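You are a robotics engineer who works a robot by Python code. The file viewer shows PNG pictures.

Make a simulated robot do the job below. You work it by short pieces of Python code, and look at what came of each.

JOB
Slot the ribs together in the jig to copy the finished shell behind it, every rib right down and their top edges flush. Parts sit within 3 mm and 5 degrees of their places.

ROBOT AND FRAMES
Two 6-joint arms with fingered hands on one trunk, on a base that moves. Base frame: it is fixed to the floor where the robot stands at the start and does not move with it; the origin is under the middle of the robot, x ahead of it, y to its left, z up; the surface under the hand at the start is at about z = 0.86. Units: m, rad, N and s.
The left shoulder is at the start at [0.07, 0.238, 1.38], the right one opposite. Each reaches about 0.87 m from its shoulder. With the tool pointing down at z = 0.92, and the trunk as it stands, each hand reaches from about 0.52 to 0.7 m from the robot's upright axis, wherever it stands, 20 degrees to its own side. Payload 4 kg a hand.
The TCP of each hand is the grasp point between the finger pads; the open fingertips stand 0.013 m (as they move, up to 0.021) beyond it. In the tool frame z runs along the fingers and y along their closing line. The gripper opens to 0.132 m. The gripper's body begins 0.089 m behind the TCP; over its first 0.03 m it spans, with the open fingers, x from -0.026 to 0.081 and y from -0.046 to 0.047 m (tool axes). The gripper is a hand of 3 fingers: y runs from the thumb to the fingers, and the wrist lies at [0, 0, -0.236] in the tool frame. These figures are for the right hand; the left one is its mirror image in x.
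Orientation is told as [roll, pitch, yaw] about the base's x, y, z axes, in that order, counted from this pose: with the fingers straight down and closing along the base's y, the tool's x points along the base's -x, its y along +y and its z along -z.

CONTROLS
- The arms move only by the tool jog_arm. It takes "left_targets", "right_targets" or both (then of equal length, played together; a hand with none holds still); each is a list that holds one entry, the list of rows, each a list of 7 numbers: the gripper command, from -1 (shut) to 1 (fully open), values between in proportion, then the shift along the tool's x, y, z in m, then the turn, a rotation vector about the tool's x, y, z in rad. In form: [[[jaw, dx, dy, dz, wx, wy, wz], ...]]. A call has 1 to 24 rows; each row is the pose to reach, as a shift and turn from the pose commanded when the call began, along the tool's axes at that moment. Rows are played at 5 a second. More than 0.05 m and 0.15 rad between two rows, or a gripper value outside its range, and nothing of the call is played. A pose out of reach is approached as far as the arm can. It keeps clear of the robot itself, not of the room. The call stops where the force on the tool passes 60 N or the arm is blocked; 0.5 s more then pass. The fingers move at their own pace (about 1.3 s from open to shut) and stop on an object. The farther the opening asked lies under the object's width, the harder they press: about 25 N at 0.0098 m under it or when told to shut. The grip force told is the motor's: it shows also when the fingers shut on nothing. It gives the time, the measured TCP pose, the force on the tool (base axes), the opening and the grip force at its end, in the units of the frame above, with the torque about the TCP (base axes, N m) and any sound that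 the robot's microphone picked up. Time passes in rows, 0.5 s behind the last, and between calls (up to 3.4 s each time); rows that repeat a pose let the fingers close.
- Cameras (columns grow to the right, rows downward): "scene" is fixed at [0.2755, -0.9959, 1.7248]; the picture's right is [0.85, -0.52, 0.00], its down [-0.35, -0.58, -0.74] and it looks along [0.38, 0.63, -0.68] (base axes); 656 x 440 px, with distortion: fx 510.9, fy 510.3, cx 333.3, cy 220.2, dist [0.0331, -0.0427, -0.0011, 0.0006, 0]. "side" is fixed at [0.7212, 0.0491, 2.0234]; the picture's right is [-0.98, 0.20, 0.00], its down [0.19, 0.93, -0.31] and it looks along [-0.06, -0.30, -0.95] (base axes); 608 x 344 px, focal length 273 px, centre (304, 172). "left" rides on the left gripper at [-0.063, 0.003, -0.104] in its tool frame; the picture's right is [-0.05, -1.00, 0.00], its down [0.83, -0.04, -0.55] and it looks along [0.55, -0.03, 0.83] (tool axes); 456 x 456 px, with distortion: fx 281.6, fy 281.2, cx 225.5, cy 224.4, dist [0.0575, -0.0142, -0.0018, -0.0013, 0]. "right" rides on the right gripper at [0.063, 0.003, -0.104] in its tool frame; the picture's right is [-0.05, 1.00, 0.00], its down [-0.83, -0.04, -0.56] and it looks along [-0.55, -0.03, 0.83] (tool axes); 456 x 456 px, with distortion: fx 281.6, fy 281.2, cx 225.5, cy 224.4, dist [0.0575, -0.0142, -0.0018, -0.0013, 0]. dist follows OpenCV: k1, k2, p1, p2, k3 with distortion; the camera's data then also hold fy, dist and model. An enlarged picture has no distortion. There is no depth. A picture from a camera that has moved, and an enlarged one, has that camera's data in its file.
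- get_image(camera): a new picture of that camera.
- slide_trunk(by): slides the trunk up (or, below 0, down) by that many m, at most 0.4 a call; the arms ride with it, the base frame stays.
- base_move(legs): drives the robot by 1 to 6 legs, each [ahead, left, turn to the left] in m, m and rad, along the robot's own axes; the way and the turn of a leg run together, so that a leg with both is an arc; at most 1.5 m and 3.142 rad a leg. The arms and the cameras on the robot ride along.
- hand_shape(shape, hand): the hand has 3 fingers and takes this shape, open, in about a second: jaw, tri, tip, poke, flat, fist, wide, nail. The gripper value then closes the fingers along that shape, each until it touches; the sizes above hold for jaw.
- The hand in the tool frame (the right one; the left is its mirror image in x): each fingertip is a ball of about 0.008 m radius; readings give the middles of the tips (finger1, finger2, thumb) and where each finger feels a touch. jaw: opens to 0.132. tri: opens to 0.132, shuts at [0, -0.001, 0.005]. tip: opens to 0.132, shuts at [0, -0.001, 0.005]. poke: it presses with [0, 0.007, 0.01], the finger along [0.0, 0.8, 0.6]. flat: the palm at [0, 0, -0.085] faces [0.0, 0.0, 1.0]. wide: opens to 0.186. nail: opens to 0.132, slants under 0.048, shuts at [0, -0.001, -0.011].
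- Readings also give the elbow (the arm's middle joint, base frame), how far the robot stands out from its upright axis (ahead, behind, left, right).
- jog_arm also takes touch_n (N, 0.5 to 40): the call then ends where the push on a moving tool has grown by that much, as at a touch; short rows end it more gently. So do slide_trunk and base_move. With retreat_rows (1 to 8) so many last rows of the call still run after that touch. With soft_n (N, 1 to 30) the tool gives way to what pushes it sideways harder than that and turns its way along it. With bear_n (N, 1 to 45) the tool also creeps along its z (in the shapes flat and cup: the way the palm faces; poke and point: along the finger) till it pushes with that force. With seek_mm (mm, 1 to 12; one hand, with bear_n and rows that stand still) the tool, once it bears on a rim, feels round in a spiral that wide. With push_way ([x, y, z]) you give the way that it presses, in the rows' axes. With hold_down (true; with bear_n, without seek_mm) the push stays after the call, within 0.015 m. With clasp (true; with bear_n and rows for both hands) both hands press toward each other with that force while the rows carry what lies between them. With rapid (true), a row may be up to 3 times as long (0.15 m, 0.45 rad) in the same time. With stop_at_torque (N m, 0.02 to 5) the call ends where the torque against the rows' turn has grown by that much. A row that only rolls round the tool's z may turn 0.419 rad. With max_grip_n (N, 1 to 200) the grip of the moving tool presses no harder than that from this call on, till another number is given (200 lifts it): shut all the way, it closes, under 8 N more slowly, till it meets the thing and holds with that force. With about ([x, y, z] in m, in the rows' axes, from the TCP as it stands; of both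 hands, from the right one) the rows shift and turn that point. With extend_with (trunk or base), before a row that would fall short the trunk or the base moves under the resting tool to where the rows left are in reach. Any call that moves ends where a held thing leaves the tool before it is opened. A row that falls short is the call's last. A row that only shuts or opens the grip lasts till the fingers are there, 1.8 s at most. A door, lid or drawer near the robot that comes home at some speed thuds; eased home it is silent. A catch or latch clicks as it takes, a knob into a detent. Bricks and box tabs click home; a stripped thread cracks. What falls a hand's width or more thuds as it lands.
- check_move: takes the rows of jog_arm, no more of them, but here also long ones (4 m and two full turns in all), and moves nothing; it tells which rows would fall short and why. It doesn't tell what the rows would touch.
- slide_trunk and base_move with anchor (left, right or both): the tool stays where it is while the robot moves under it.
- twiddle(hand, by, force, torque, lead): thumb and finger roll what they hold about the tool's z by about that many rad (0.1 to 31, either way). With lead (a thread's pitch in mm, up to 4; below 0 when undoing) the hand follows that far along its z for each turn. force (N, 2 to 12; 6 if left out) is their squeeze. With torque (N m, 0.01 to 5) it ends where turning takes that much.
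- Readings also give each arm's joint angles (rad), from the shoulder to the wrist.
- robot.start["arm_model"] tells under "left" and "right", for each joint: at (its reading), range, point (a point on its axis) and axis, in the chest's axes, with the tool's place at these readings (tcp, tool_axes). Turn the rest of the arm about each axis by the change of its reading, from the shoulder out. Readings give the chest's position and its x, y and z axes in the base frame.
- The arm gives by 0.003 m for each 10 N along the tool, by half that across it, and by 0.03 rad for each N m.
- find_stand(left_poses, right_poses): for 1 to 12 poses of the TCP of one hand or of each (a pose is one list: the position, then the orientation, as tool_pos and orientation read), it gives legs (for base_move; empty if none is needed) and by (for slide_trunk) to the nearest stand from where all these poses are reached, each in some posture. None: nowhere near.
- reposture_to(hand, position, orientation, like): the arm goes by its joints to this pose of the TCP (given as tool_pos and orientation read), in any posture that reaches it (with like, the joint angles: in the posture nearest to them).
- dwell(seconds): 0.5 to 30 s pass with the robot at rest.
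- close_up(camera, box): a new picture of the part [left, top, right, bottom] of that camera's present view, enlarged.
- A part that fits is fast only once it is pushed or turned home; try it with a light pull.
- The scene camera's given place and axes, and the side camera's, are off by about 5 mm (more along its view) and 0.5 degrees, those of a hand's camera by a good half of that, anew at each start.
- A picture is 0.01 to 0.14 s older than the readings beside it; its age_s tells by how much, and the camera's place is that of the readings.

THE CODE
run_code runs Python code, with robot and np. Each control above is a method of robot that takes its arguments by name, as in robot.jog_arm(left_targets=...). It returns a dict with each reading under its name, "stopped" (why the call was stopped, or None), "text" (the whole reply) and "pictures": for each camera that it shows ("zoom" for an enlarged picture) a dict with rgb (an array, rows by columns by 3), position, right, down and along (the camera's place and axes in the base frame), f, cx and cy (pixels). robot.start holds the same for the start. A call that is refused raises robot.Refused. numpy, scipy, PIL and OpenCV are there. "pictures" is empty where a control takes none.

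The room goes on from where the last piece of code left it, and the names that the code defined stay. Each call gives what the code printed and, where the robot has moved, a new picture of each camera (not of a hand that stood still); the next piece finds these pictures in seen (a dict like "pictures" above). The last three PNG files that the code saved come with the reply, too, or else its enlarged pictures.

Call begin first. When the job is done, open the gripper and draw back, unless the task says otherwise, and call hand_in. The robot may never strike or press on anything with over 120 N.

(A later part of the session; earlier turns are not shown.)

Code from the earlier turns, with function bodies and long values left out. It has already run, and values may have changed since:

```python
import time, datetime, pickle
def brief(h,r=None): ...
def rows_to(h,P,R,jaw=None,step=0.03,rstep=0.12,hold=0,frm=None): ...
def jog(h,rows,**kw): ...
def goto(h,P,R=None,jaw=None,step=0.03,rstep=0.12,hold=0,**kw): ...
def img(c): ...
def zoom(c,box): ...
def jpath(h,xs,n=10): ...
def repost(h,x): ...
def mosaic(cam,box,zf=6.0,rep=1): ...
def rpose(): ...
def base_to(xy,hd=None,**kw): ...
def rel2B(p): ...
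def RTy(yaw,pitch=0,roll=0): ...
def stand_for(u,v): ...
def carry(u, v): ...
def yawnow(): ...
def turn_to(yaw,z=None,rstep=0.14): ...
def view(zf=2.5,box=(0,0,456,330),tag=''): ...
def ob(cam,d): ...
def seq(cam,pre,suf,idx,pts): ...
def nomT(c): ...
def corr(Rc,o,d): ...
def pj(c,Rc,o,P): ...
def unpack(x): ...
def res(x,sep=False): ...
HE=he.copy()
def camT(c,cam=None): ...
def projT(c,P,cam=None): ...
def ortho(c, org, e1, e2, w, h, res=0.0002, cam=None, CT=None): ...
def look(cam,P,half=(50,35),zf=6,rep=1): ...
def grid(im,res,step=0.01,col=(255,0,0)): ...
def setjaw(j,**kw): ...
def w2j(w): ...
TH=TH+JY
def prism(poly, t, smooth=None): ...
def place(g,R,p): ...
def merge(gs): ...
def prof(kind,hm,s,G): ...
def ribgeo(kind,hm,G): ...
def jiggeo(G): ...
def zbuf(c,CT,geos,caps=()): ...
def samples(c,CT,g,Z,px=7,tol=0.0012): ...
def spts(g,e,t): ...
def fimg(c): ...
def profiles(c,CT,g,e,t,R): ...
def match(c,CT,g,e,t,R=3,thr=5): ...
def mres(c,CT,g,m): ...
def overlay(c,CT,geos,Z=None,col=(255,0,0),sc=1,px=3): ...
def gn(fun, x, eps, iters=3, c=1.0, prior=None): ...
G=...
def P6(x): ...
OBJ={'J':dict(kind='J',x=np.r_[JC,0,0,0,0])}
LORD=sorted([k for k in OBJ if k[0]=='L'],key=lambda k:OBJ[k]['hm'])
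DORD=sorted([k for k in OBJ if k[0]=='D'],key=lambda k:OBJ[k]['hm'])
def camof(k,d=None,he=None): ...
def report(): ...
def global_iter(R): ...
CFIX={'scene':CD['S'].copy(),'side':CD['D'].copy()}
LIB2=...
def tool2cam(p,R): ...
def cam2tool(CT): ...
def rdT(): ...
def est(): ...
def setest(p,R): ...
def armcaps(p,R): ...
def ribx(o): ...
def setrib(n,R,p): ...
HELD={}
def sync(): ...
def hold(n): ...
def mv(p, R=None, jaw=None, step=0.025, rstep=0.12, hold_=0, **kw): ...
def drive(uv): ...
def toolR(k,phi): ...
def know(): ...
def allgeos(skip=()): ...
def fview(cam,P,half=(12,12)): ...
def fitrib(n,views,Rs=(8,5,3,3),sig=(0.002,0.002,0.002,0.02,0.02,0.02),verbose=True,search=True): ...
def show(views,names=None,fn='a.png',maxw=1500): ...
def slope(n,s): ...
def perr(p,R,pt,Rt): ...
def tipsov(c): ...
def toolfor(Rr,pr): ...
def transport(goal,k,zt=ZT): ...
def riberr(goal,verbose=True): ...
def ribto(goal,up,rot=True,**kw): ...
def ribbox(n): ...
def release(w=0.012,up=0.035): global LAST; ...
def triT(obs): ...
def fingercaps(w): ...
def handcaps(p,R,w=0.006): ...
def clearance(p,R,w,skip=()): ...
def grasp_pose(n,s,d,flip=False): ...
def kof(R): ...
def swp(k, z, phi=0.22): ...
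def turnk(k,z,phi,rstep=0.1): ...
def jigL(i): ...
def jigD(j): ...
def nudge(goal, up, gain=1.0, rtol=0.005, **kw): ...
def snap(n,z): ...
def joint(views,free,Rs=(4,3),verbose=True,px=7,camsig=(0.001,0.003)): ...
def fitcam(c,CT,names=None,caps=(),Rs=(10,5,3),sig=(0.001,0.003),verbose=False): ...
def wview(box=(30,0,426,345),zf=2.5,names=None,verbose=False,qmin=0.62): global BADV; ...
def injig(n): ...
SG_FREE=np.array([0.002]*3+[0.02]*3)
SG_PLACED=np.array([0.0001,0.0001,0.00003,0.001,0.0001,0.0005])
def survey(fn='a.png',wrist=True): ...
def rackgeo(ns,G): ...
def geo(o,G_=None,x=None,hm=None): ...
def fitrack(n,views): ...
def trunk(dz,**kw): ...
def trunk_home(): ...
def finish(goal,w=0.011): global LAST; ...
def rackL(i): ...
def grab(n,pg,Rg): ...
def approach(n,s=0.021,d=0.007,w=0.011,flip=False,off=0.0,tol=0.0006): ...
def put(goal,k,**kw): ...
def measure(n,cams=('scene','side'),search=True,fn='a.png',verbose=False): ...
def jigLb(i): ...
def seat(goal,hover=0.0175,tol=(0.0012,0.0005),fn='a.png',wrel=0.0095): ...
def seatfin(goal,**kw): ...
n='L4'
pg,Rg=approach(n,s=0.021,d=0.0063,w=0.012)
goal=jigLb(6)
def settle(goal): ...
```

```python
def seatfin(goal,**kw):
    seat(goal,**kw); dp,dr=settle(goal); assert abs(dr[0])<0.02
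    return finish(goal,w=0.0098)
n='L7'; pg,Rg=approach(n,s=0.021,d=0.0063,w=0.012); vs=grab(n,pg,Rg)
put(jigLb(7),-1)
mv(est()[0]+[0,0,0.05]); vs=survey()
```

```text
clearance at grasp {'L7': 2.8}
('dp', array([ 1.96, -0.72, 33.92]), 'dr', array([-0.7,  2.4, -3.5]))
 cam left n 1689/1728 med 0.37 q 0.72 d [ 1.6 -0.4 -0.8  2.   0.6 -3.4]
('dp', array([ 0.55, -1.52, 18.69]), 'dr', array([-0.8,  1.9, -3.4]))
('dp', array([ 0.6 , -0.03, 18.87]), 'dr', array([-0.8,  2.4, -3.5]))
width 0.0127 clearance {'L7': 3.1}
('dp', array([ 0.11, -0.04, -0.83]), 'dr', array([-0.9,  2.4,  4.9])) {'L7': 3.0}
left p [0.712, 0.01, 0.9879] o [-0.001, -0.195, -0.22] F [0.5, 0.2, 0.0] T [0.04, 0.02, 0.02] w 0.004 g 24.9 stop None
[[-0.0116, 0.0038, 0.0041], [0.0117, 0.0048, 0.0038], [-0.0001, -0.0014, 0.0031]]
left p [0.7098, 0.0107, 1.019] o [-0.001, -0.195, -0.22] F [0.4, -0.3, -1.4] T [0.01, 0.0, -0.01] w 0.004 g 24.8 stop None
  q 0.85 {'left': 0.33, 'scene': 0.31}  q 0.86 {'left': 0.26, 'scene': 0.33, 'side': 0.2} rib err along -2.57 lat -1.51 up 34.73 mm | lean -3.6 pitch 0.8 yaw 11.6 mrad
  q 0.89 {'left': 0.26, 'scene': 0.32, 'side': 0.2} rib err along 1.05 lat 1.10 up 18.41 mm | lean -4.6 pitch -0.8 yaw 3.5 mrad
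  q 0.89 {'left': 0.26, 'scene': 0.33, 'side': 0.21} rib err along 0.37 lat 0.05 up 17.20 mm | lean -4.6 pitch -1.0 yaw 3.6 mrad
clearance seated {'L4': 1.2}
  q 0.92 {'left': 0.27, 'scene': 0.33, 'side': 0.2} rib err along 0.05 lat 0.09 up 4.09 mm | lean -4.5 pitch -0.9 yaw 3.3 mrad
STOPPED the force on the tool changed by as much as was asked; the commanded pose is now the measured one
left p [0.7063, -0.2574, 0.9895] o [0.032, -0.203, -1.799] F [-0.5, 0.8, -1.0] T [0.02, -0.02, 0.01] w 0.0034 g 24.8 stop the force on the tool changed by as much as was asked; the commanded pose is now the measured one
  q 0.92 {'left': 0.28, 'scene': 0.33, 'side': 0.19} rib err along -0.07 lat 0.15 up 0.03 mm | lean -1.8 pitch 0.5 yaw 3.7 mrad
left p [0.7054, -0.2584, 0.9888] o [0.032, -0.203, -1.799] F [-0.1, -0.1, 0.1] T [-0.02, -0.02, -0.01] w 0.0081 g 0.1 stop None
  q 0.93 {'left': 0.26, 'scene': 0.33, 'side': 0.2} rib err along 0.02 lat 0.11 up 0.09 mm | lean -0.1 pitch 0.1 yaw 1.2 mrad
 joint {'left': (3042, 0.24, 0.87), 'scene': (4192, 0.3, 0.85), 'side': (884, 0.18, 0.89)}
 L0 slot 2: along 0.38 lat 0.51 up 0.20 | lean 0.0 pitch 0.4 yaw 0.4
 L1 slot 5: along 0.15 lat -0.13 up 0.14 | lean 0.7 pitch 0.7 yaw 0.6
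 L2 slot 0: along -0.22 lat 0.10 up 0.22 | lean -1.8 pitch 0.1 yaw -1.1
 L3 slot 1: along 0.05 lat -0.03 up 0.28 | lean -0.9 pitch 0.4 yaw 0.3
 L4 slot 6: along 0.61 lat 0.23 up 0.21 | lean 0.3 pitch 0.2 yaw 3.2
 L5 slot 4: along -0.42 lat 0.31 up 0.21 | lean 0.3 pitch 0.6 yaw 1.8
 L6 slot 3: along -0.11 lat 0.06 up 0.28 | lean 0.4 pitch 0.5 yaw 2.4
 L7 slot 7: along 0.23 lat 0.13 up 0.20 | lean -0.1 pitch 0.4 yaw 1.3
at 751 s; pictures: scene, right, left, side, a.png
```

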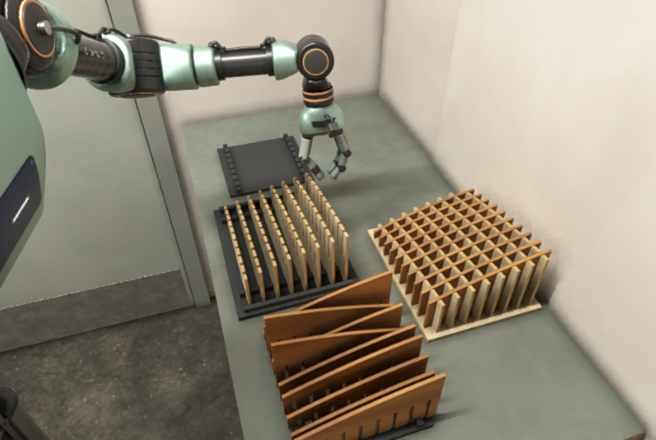

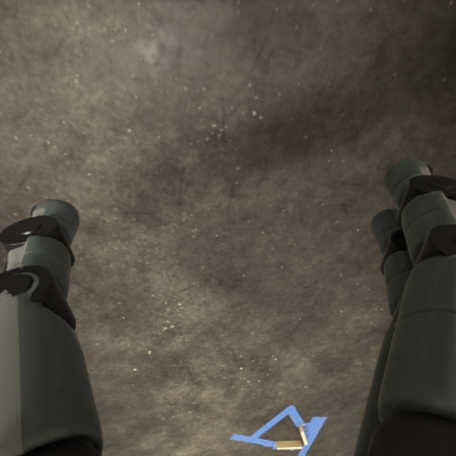

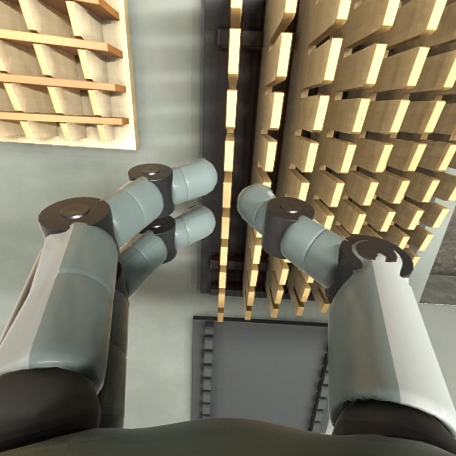

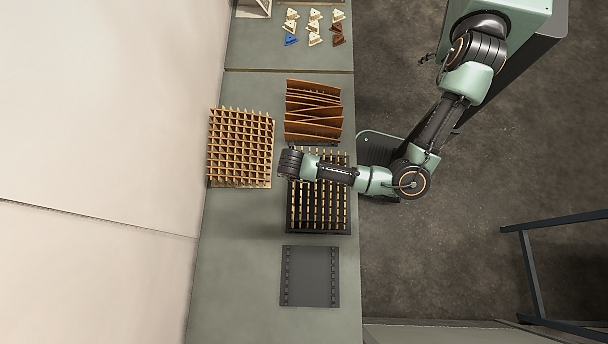

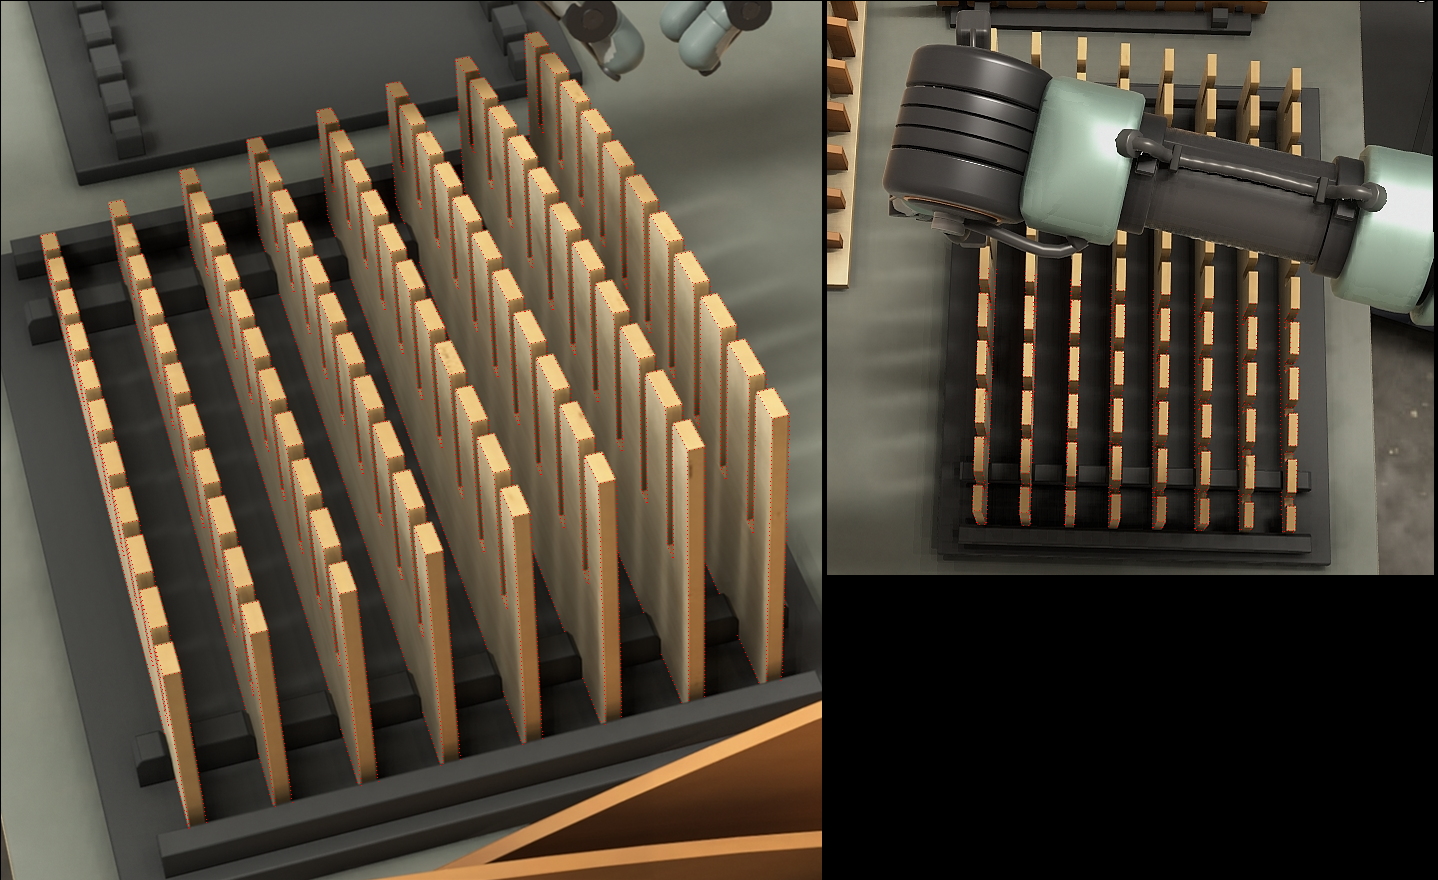

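```python
for k_ in LORD: snap(k_,0.8711)
pickle.dump(dict(G=G,OBJ=OBJ,HE=HE,CFIX=CFIX,TH=TH),open('/workdir/cal2.pkl','wb'))
def goalD(j):
    s=(j-4.5)*0.03; P=np.array([(lambda R,p:p+R@[s,0,prof('L',OBJ[k]['hm'],s,G)*0.5])(*ribx(OBJ[k])) for k in LORD])
    u=(np.arange(8)-3.5)*0.03; R0_,p0=jigD(j)
    e=P[:,:2]-(p0[:2]+u[:,None]*R0_[:2,0]); mid=(e.max(0)+e.min(0))/2
    return R0_,np.r_[p0[:2]+0.5*(mid+e.mean(0)),0.8711]
def topD(j): return prof('L',OBJ['L7']['hm'],(j-4.5)*0.03,G)
n='D9'; j=DORD.index(n); goal=goalD(j); print(j,goal[1],jigD(j)[1],topD(j))
pg,Rg=approach(n,s=0.015,d=0.008,w=0.012); vs=grab(n,pg,Rg); print(OBJ[n]['x']*1000)
```

```text
6 [ 0.6408 -0.116   0.8711] [ 0.6406 -0.1158  0.871 ] 0.12472898861272712
clearance at grasp {'D9': 2.8}
('dp', array([-0.56, -0.53, 37.03]), 'dr', array([-0.4, -0.5,  1. ]))
('dp', array([-0.51,  0.27, 17.99]), 'dr', array([-0.1, -0.6,  1.1]))
width 0.0127 clearance {'D9': 3.3}
('dp', array([-0.79,  0.25, -0.51]), 'dr', array([ 0.1, -0.3,  1.2])) {'D9': 3.3}
left p [0.5451, -0.6934, 0.9696] o [0.004, -0.241, -0.223] F [-0.2, 0.3, 0.1] T [0.03, 0.0, -0.01] w 0.0024 g 24.8 stop None
[[-0.0126, 0.0022, 0.004], [0.0121, 0.0018, 0.0047], [-0.0001, -0.0035, 0.0022]]
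left p [0.544, -0.6935, 1.0002] o [0.002, -0.243, -0.225] F [0.3, 0.4, -0.8] T [-0.04, -0.04, 0.01] w 0.0023 g 24.7 stop None
  q 0.88 {'left': 0.15, 'scene': 0.26}[ 671.0415 -557.9638  899.2993  -49.5222   -2.5491  -22.2103   -0.    ]
at 772 s; pictures: scene, right, left, side, a.png
```

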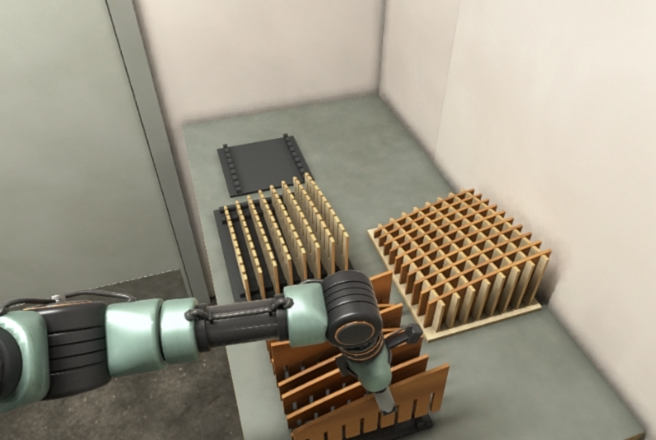

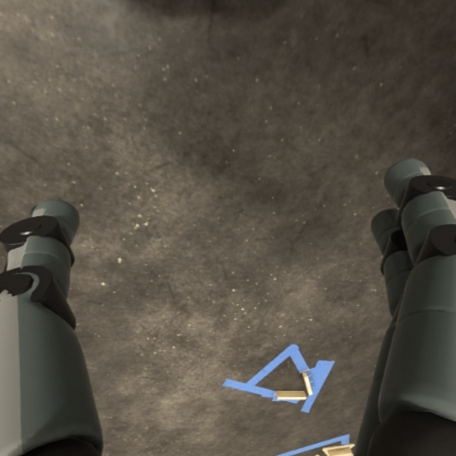

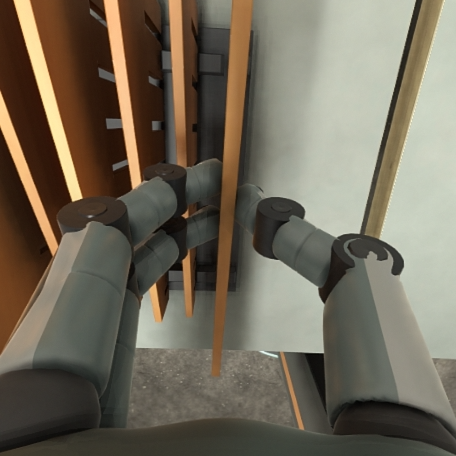

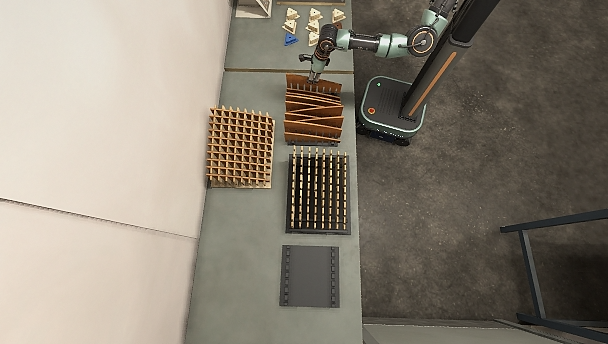

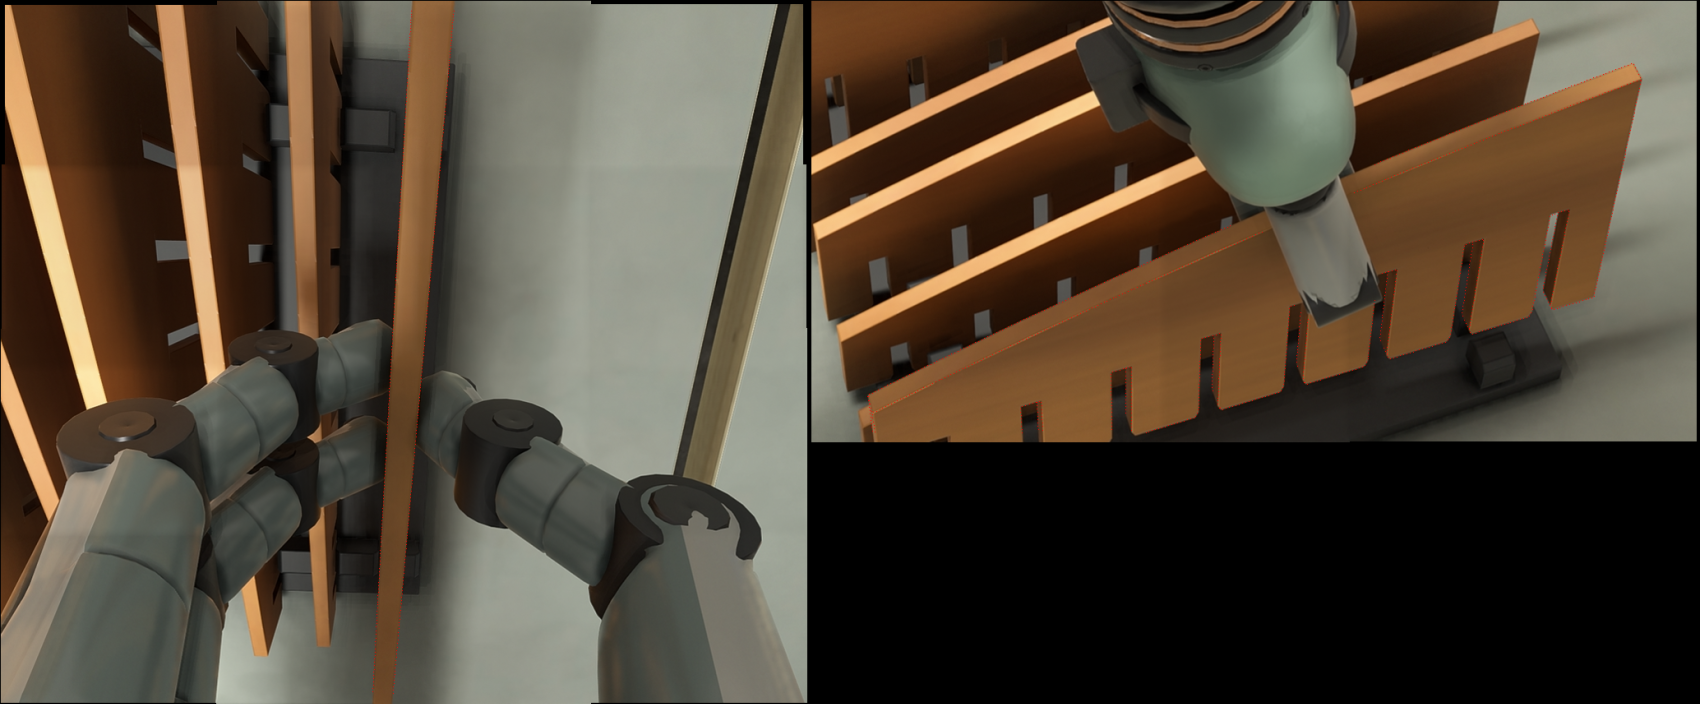

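```python
src=LIB2[LIB2.index('def fitrib'):LIB2.index('def show')].replace('np.arange(-0.08,0.081,0.005)','np.arange(-0.14,0.141,0.005)')
src=src.replace("R=Rr@cv2.Rodrigues(x[3:6].copy())[0]","R=Rr@cv2.Rodrigues(x[3:6]+[0,0,x[3]*G[o['kind']+'a']*0.93])[0]")
exec(src)
def hoverD(goal,up,tol=0.0006,n_it=8,first=True):
    n=HELD['n']
    for i in range(n_it):
        r=nudge(goal,up,gain=1 if (i==0 and first) else 0.6,rtol=0.0045,step=0.006,touch_n=4); assert 'bad' not in r
        vs=measure(n); dp,dr=riberr(goal)
        if abs(dp[1]+dr[2]*0.05)<tol and abs(dp[0])<tol and abs(dr[0])<0.007 and abs(dr[1])<0.006 and abs(dr[2])<0.0055: return dp,dr
    raise RuntimeError('not aligned')
transport(goal,0); vs=measure(n); riberr(goal)
hoverD(goal,topD(j)+0.006)
```

```text
q 0.94 {'left': 0.22, 'scene': 0.28, 'side': 0.22} rib err along 0.38 lat -2.01 up 155.75 mm | lean -3.0 pitch -4.1 yaw -4.9 mrad
  q 0.91 {'left': 0.22, 'scene': 0.34, 'side': 0.19} rib err along -0.82 lat 0.93 up 129.93 mm | lean -1.9 pitch -4.2 yaw -4.8 mrad
  q 0.93 {'left': 0.21, 'scene': 0.31, 'side': 0.18} rib err along 0.23 lat 0.24 up 130.83 mm | lean -3.0 pitch -3.5 yaw 3.7 mrad
at 782 s; pictures: scene, right, left, side, a.png
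```

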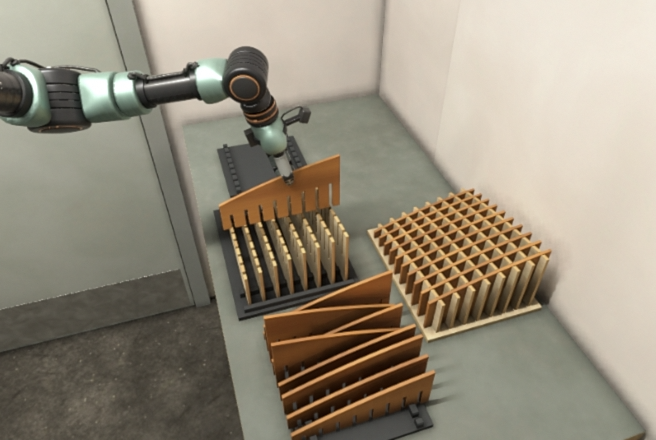

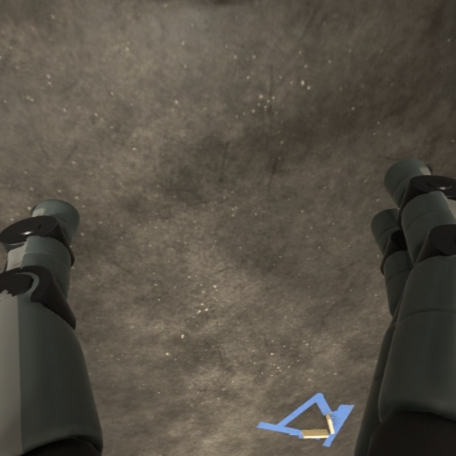

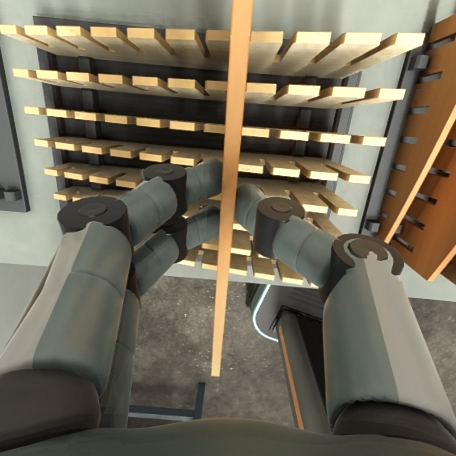

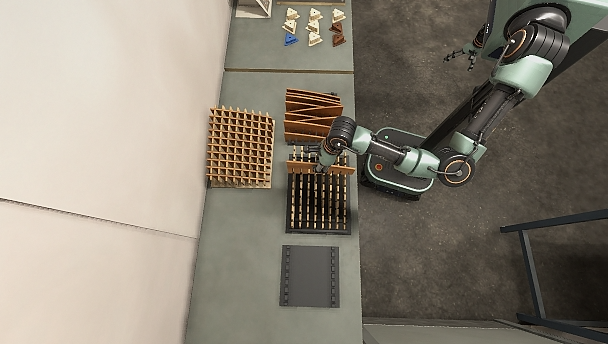

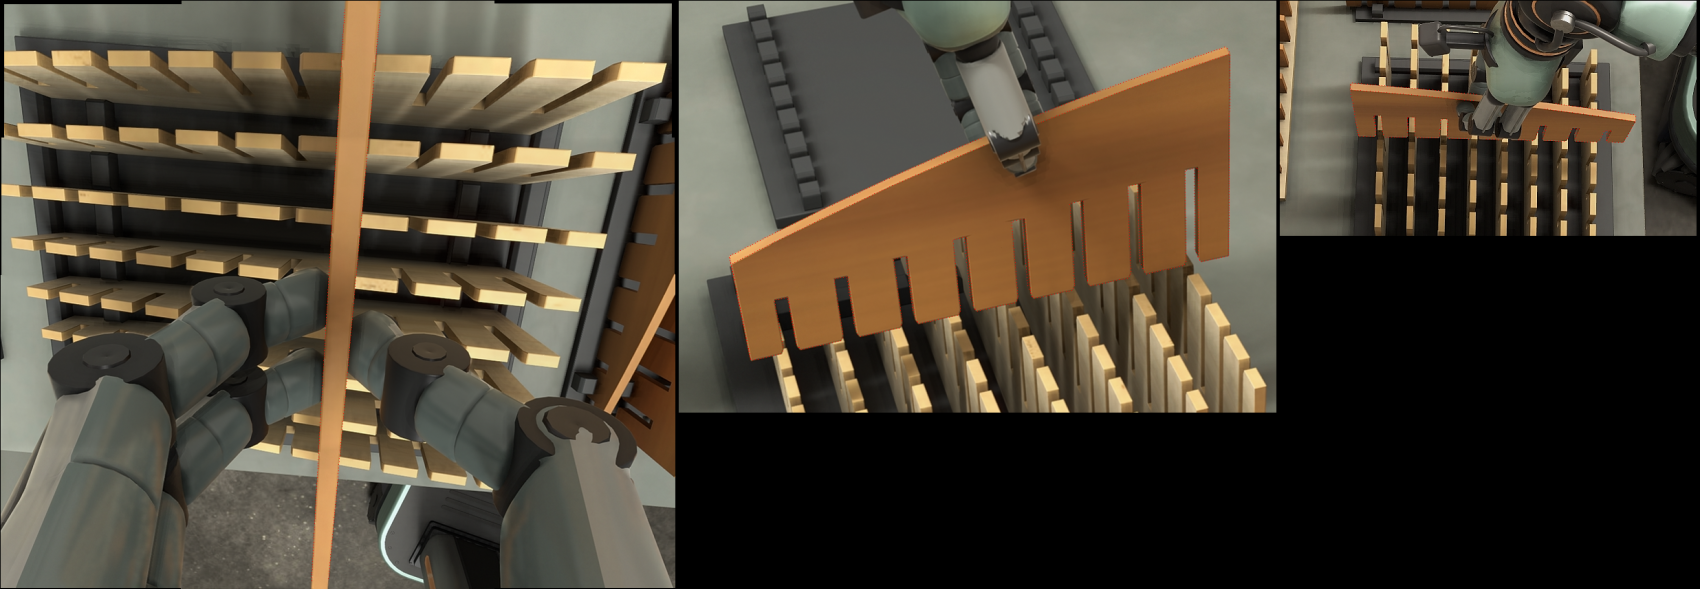

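```python
def down_to(goal,up,tn=4):
    dp,dr=riberr(goal,False); r=trunk(-(dp[2]-up),touch_n=tn); vs=measure(HELD['n']); dp,dr=riberr(goal); print('    F',r['left_contact_force'],'T',r['left_ft_torque']); return r,dp,dr
r,dp,dr=down_to(goal,0.100)
if 'bad' not in r: r,dp,dr=down_to(goal,topD(j)/2+0.006)
```

```text
q 0.92 {'left': 0.22, 'scene': 0.32, 'side': 0.18} rib err along 0.15 lat 0.37 up 100.01 mm | lean -2.8 pitch -3.9 yaw 3.9 mrad
    F [0.7, -0.5, -1.4] T [-0.01, 0.01, 0.02]
  q 0.91 {'left': 0.21, 'scene': 0.32, 'side': 0.19} rib err along 0.38 lat 0.16 up 68.48 mm | lean -6.5 pitch -3.0 yaw 2.5 mrad
    F [0.2, -0.5, -1.1] T [0.05, 0.03, 0.0]
at 789 s; pictures: scene, right, left, side, a.png
```

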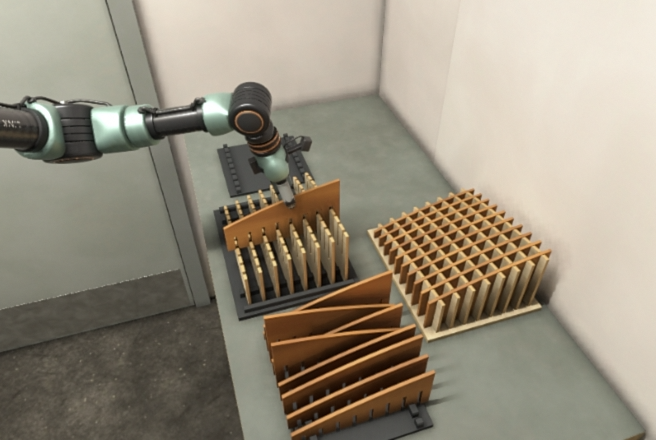

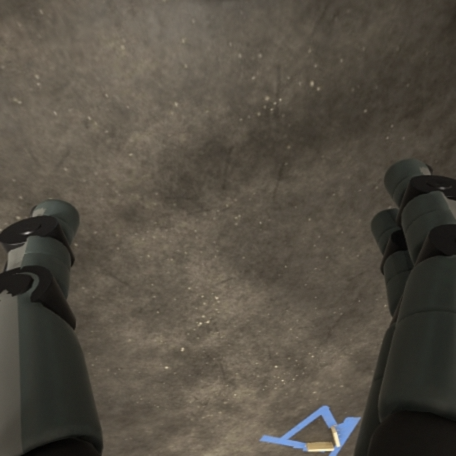

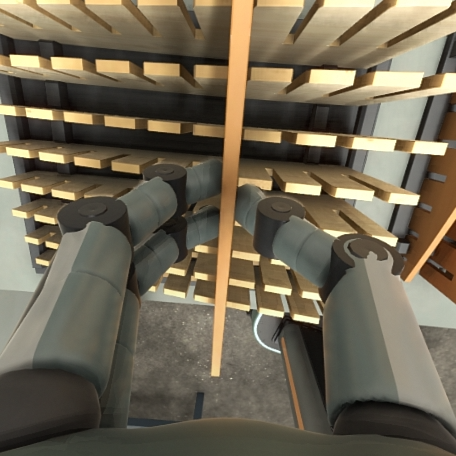

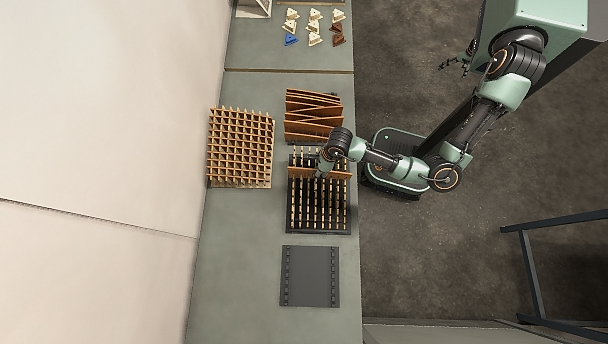

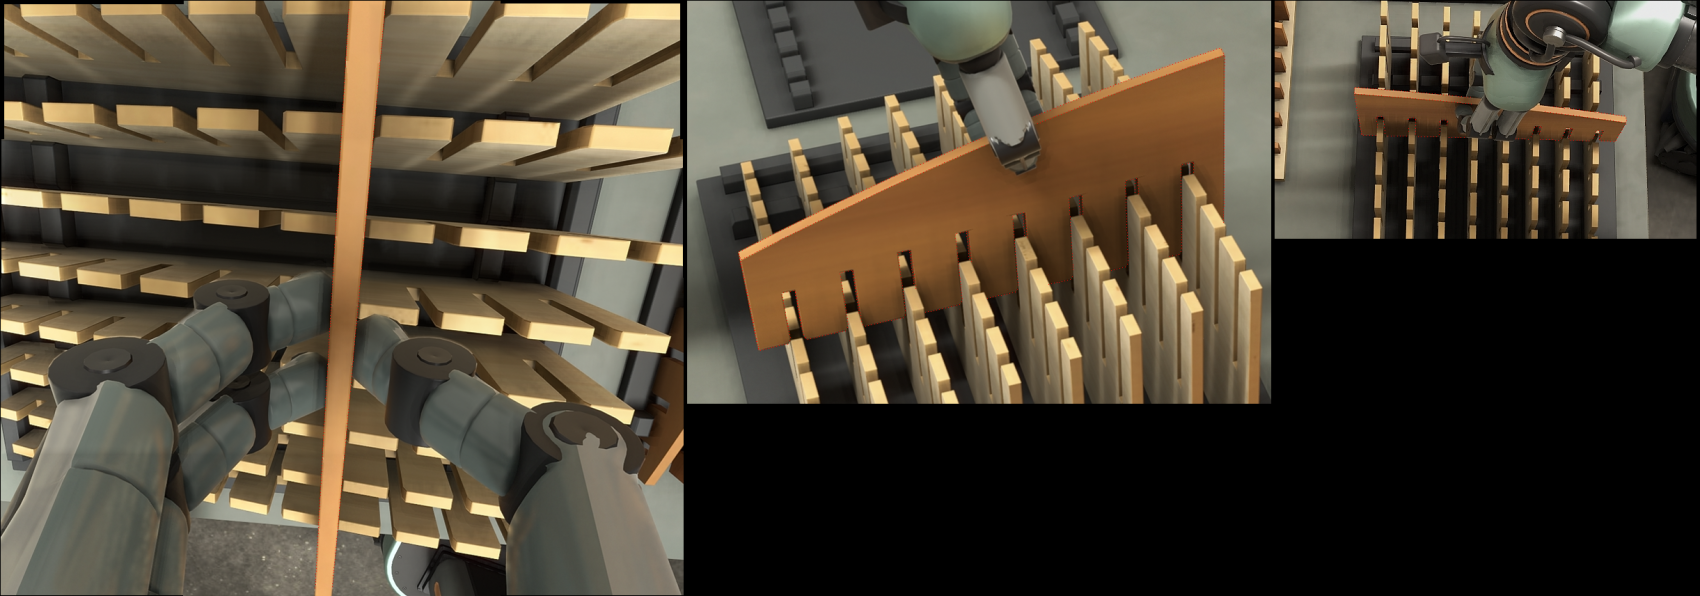

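```python
def rel_height(goal,w=0.012):
    n=HELD['n']
    for up in np.arange(0.008,0.035,0.0005):
        cl=clearance(*toolfor(goal[0],goal[1]+[0,0,up]),w,skip=[n])
        if min(list(cl.values())+[9])>1.8: return up
ur=rel_height(goal); print(ur)
r,dp,dr=down_to(goal,0.045,tn=5)
if 'bad' not in r: r,dp,dr=down_to(goal,ur,tn=5)
```

```text
0.023000000000000013
  q 0.91 {'left': 0.21, 'scene': 0.29, 'side': 0.18} rib err along 0.36 lat -0.05 up 45.23 mm | lean -6.1 pitch 0.3 yaw -3.3 mrad
    F [0.2, -0.5, -1.2] T [-0.03, 0.01, -0.01]
  q 0.93 {'left': 0.2, 'scene': 0.31, 'side': 0.21} rib err along 0.20 lat -0.27 up 23.02 mm | lean -6.9 pitch -0.2 yaw -2.3 mrad
    F [-1.5, 0.2, -1.1] T [-0.01, 0.03, 0.02]
at 794 s; pictures: scene, right, left, side, a.png
```

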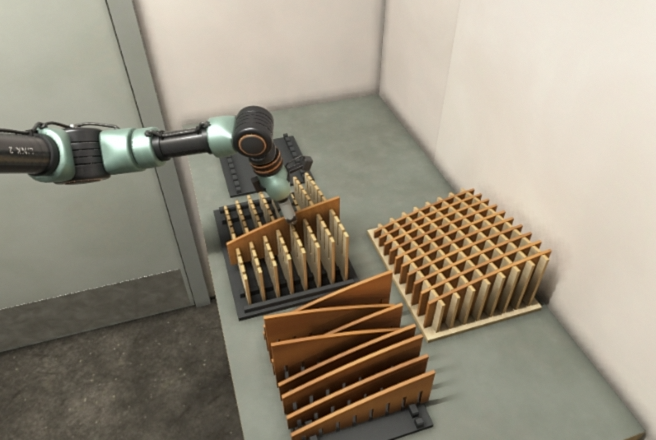

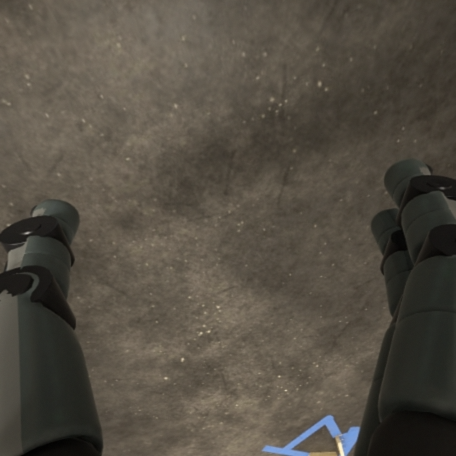

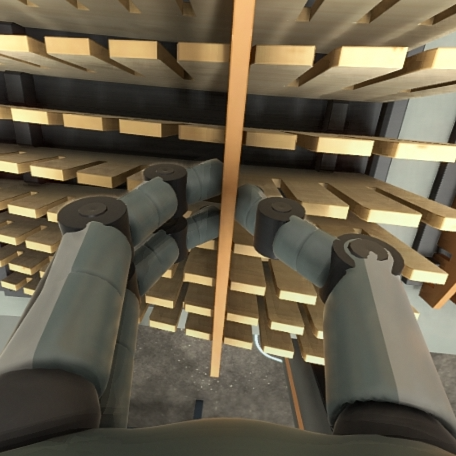

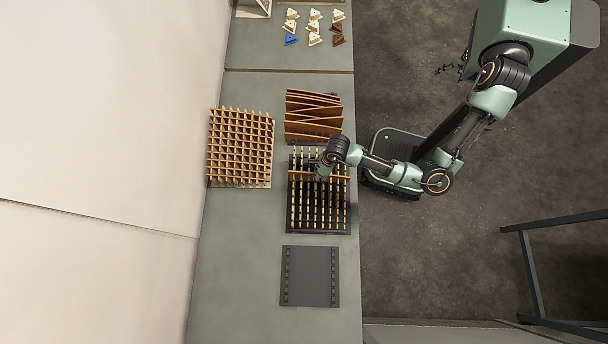

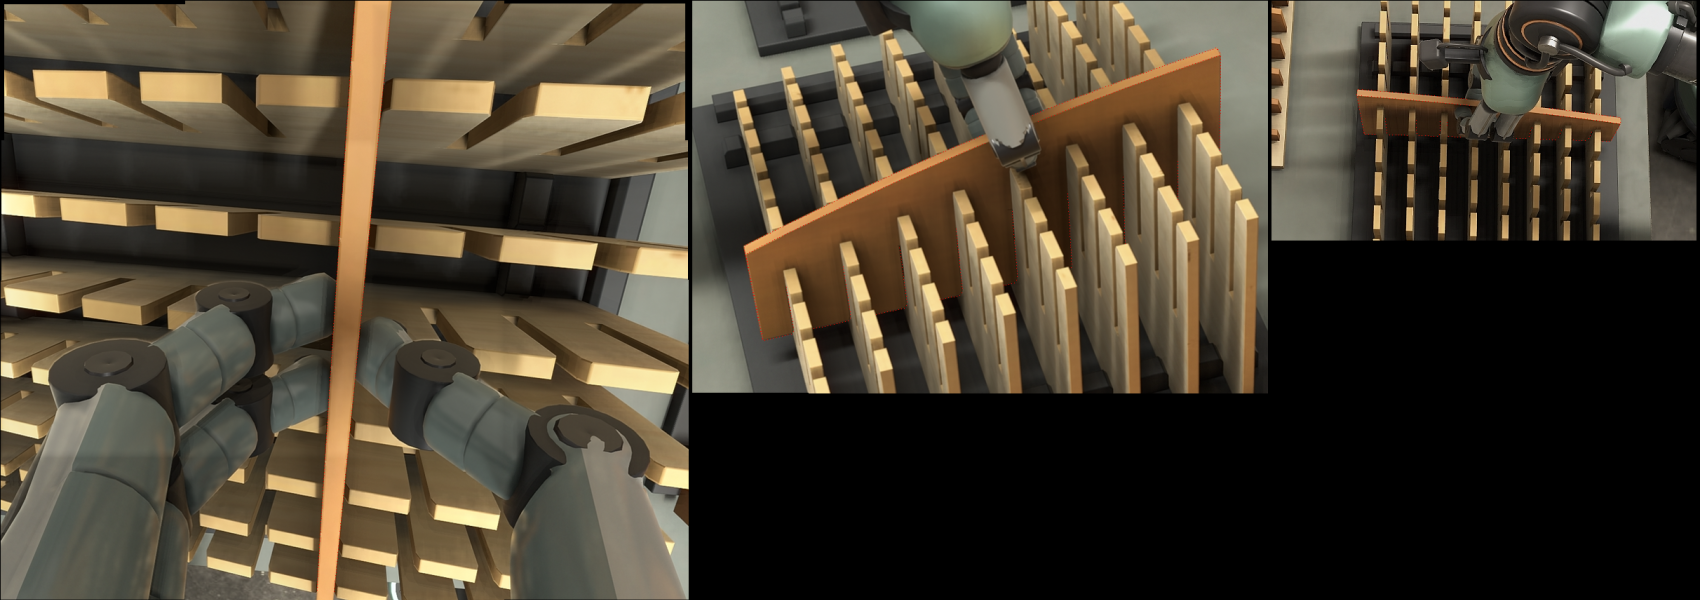

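```python
def find_up(n,goal,upmax=0.027):
    c=wview(names=[k for k in OBJ if k!=n],qmin=0.45)
    setrib(n,goal[0],goal[1]+[0,0,0.01]); vs=[c]+[fview(k,ribbox(n),half=(14,14)) for k in ('scene','side')]
    oth=list(allgeos([n]).values()); Z0=[zbuf(c,c['CT'],oth,c['caps']) for c in vs]; g0=ribgeo('D',OBJ[n]['hm'],G); res=[]
    for up in np.arange(0,upmax,0.001):
        g=place(g0,goal[0],goal[1]+[0,0,up]); a=b=0
        for c,Z in zip(vs,Z0):
            e,t=samples(c,c['CT'],g,np.maximum(Z,zbuf(c,c['CT'],[g])),px=10)
            if len(e): a+=np.minimum(profiles(c,c['CT'],g,e,t,2)[3].max(1),25).sum(); b+=len(e)
        res.append(a/b)
    up=np.argmax(res)*0.001; setrib(n,goal[0],goal[1]+[0,0,up]); fitrib(n,vs,search=False,Rs=(6,4,3),verbose=False)
    free={k:SG_PLACED*[3,3,1,3,1,3] for k in OBJ if injig(k)}; free[n]=SG_FREE
    print(' up search %.0f mm score %.1f'%(up*1000,max(res)),end=''); joint(vs,free,Rs=(4,3)); show(vs,[n],maxw=1700); return vs
def releaseD(goal):
    global LAST
    n=LAST=HELD['n']; HELD.clear(); r=setjaw(w2j(0.012)); brief('left'); print([ (k,r[k]) for k in r if 'sound' in k or 'heard' in k])
    trunk(0.03); vs=find_up(n,goal); return riberr(goal)
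releaseD(goal)
```

```text
left p [0.6135, -0.2592, 0.9973] o [0.051, -0.241, -0.207] F [0.1, 0.3, 1.0] T [-0.01, 0.03, 0.0] w 0.0104 g 0.1 stop None
[]
 cam left n 2668/2700 med 0.43 q 0.69 d [-0.1  1.6 -1.8  0.2  0.5  0.3]
 up search 0 mm score 23.6 joint {'left': (3321, 0.19, 0.85), 'scene': (3450, 0.3, 0.84), 'side': (925, 0.2, 0.9)}
 rib err along -0.05 lat 0.13 up -0.21 mm | lean 1.1 pitch -1.2 yaw -0.9 mrad
at 797 s; pictures: scene, right, left, side, a.png
```

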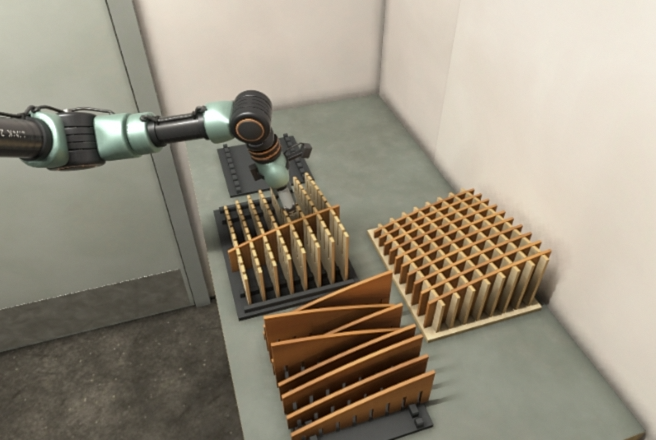

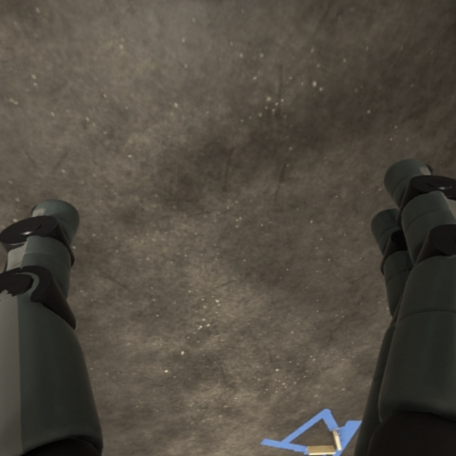

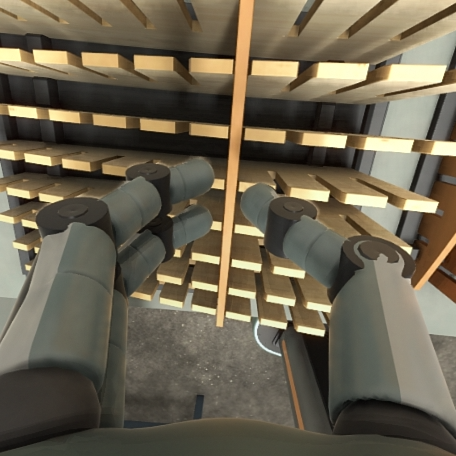

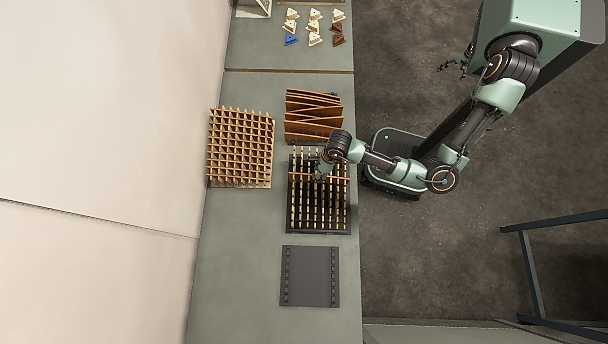

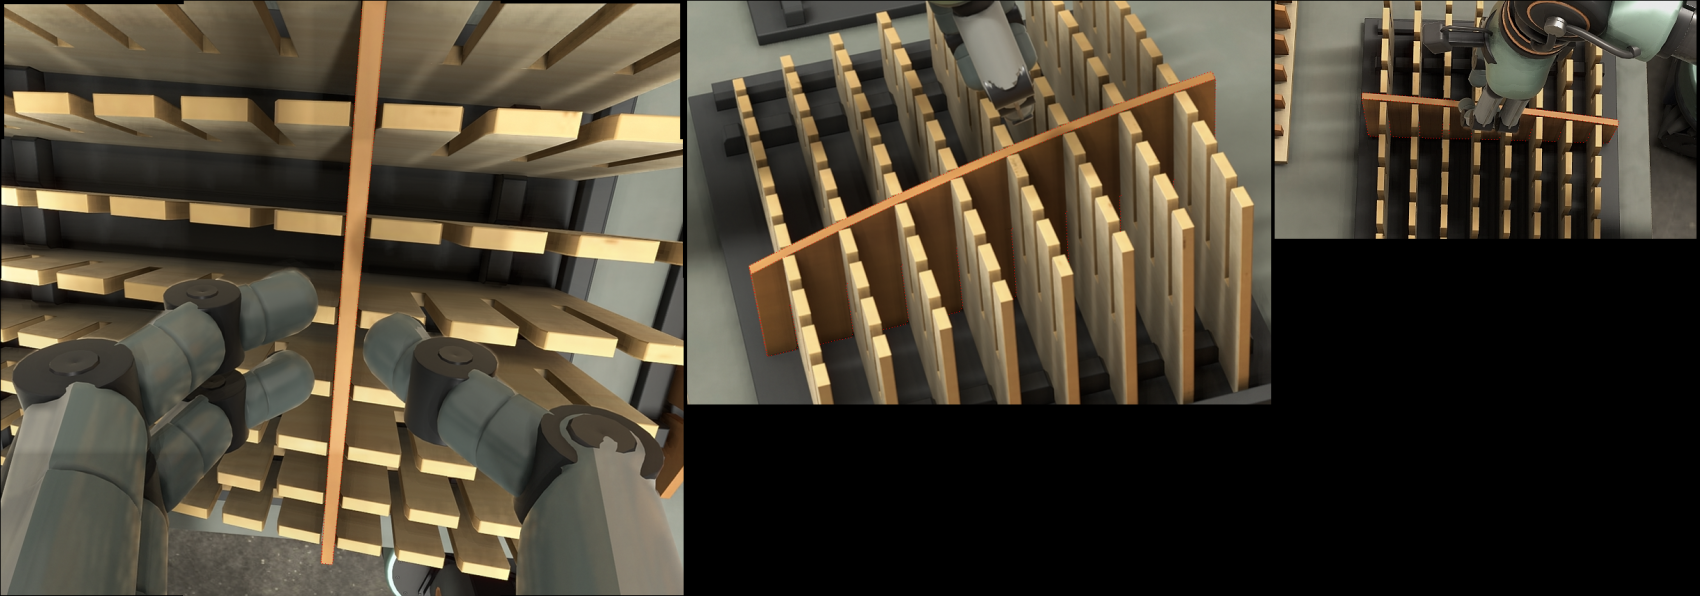

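```python
def insertD(n,k=0):
    j=DORD.index(n); goal=goalD(j); top=topD(j)
    transport(goal,k); vs=measure(n); riberr(goal)
    if top+0.006<0.12:
        r=nudge(goal,top+0.025,rtol=0.0045,step=0.012,touch_n=4); assert 'bad' not in r; measure(n); riberr(goal)
    hoverD(goal,top+0.006); ur=rel_height(goal)
    for up in [top-0.022,top/2+0.006,(top/2+ur)/2,ur]:
        r,dp,dr=down_to(goal,up,tn=4 if up>top/2 else 5)
        assert 'bad' not in r,'touch'
        assert abs(dp[0])<0.0012 and abs(dp[1])<0.0013 and abs(dr[1])<0.015 and abs(dr[0])<0.02,'drift'
    dp,dr=releaseD(goal); return goal
n='D1'; pg,Rg=approach(n,s=0.017,d=0.0075,w=0.0115); vs=grab(n,pg,Rg); print(OBJ[n]['x']*1000)
goal=insertD(n)
```

```text
clearance at grasp {'D1': 2.5, 'D2': 2.1}
('dp', array([-1.99,  6.35, 34.56]), 'dr', array([-6.5,  1.3, -4.2]))
('dp', array([-0.02, -0.34, 17.82]), 'dr', array([ 1.8, -0.5,  4.3]))
width 0.0112 clearance {'D1': 2.0, 'D2': 2.0}
('dp', array([ 0.35, -0.14,  0.11]), 'dr', array([ 2.1, -0.7,  4.4])) {'D1': 2.2, 'D2': 2.2}
left p [0.5958, -0.4839, 0.9876] o [0.004, -0.242, -0.223] F [0.0, -0.3, -0.8] T [0.05, 0.01, -0.01] w 0.0013 g 25.2 stop None
[[-0.011, 0.0021, 0.0047], [0.0114, 0.0025, 0.005], [-0.0005, -0.003, 0.0037]]
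left p [0.5959, -0.4845, 1.0158] o [0.004, -0.242, -0.223] F [0.7, 0.1, -0.3] T [0.03, 0.02, -0.01] w 0.0014 g 25.4 stop None
  q 0.96 {'left': 0.2, 'scene': 0.23}[ 670.5775 -340.9836  898.7859  -29.6425   -1.7972  -13.2687   -0.    ]
  q 0.94 {'left': 0.21, 'scene': 0.29, 'side': 0.19} rib err along 0.62 lat -2.59 up 156.11 mm | lean -8.1 pitch -0.9 yaw -5.1 mrad
  q 0.95 {'left': 0.2, 'scene': 0.28, 'side': 0.22} rib err along 0.01 lat 0.37 up 144.13 mm | lean 0.6 pitch -5.2 yaw 2.1 mrad
  q 0.93 {'left': 0.21, 'scene': 0.29, 'side': 0.19} rib err along 0.02 lat -0.26 up 116.89 mm | lean 0.3 pitch -4.6 yaw 2.3 mrad
    F [-0.5, 0.3, -1.4] T [0.02, 0.0, 0.0]
  q 0.92 {'left': 0.21, 'scene': 0.28, 'side': 0.21} rib err along -0.35 lat -0.09 up 75.43 mm | lean -0.6 pitch -5.5 yaw 1.6 mrad
    F [-0.7, -0.6, -2.1] T [0.01, -0.01, 0.02]
  q 0.93 {'left': 0.17, 'scene': 0.29, 'side': 0.2} rib err along -0.40 lat -0.30 up 45.50 mm | lean -0.8 pitch -5.1 yaw 4.0 mrad
    F [0.3, 0.3, -1.1] T [-0.02, 0.0, 0.02]
  q 0.94 {'left': 0.18, 'scene': 0.27, 'side': 0.16} rib err along -0.11 lat -0.41 up 20.10 mm | lean -1.1 pitch -8.9 yaw -0.6 mrad
    F [0.3, 0.3, -1.4] T [0.02, 0.0, 0.0]
left p [0.5953, -0.3478, 1.0099] o [0.039, -0.243, -0.211] F [0.3, 0.4, 3.2] T [-0.06, 0.01, -0.01] w 0.0124 g 0.0 stop None
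[]
 up search 0 mm score 22.4 joint {'left': (2717, 0.16, 0.89), 'scene': (2733, 0.25, 0.83), 'side': (962, 0.15, 0.91)}
 rib err along 0.14 lat -0.09 up -0.22 mm | lean -1.0 pitch -0.5 yaw 0.1 mrad
at 837 s; pictures: scene, right, left, side, a.png
```

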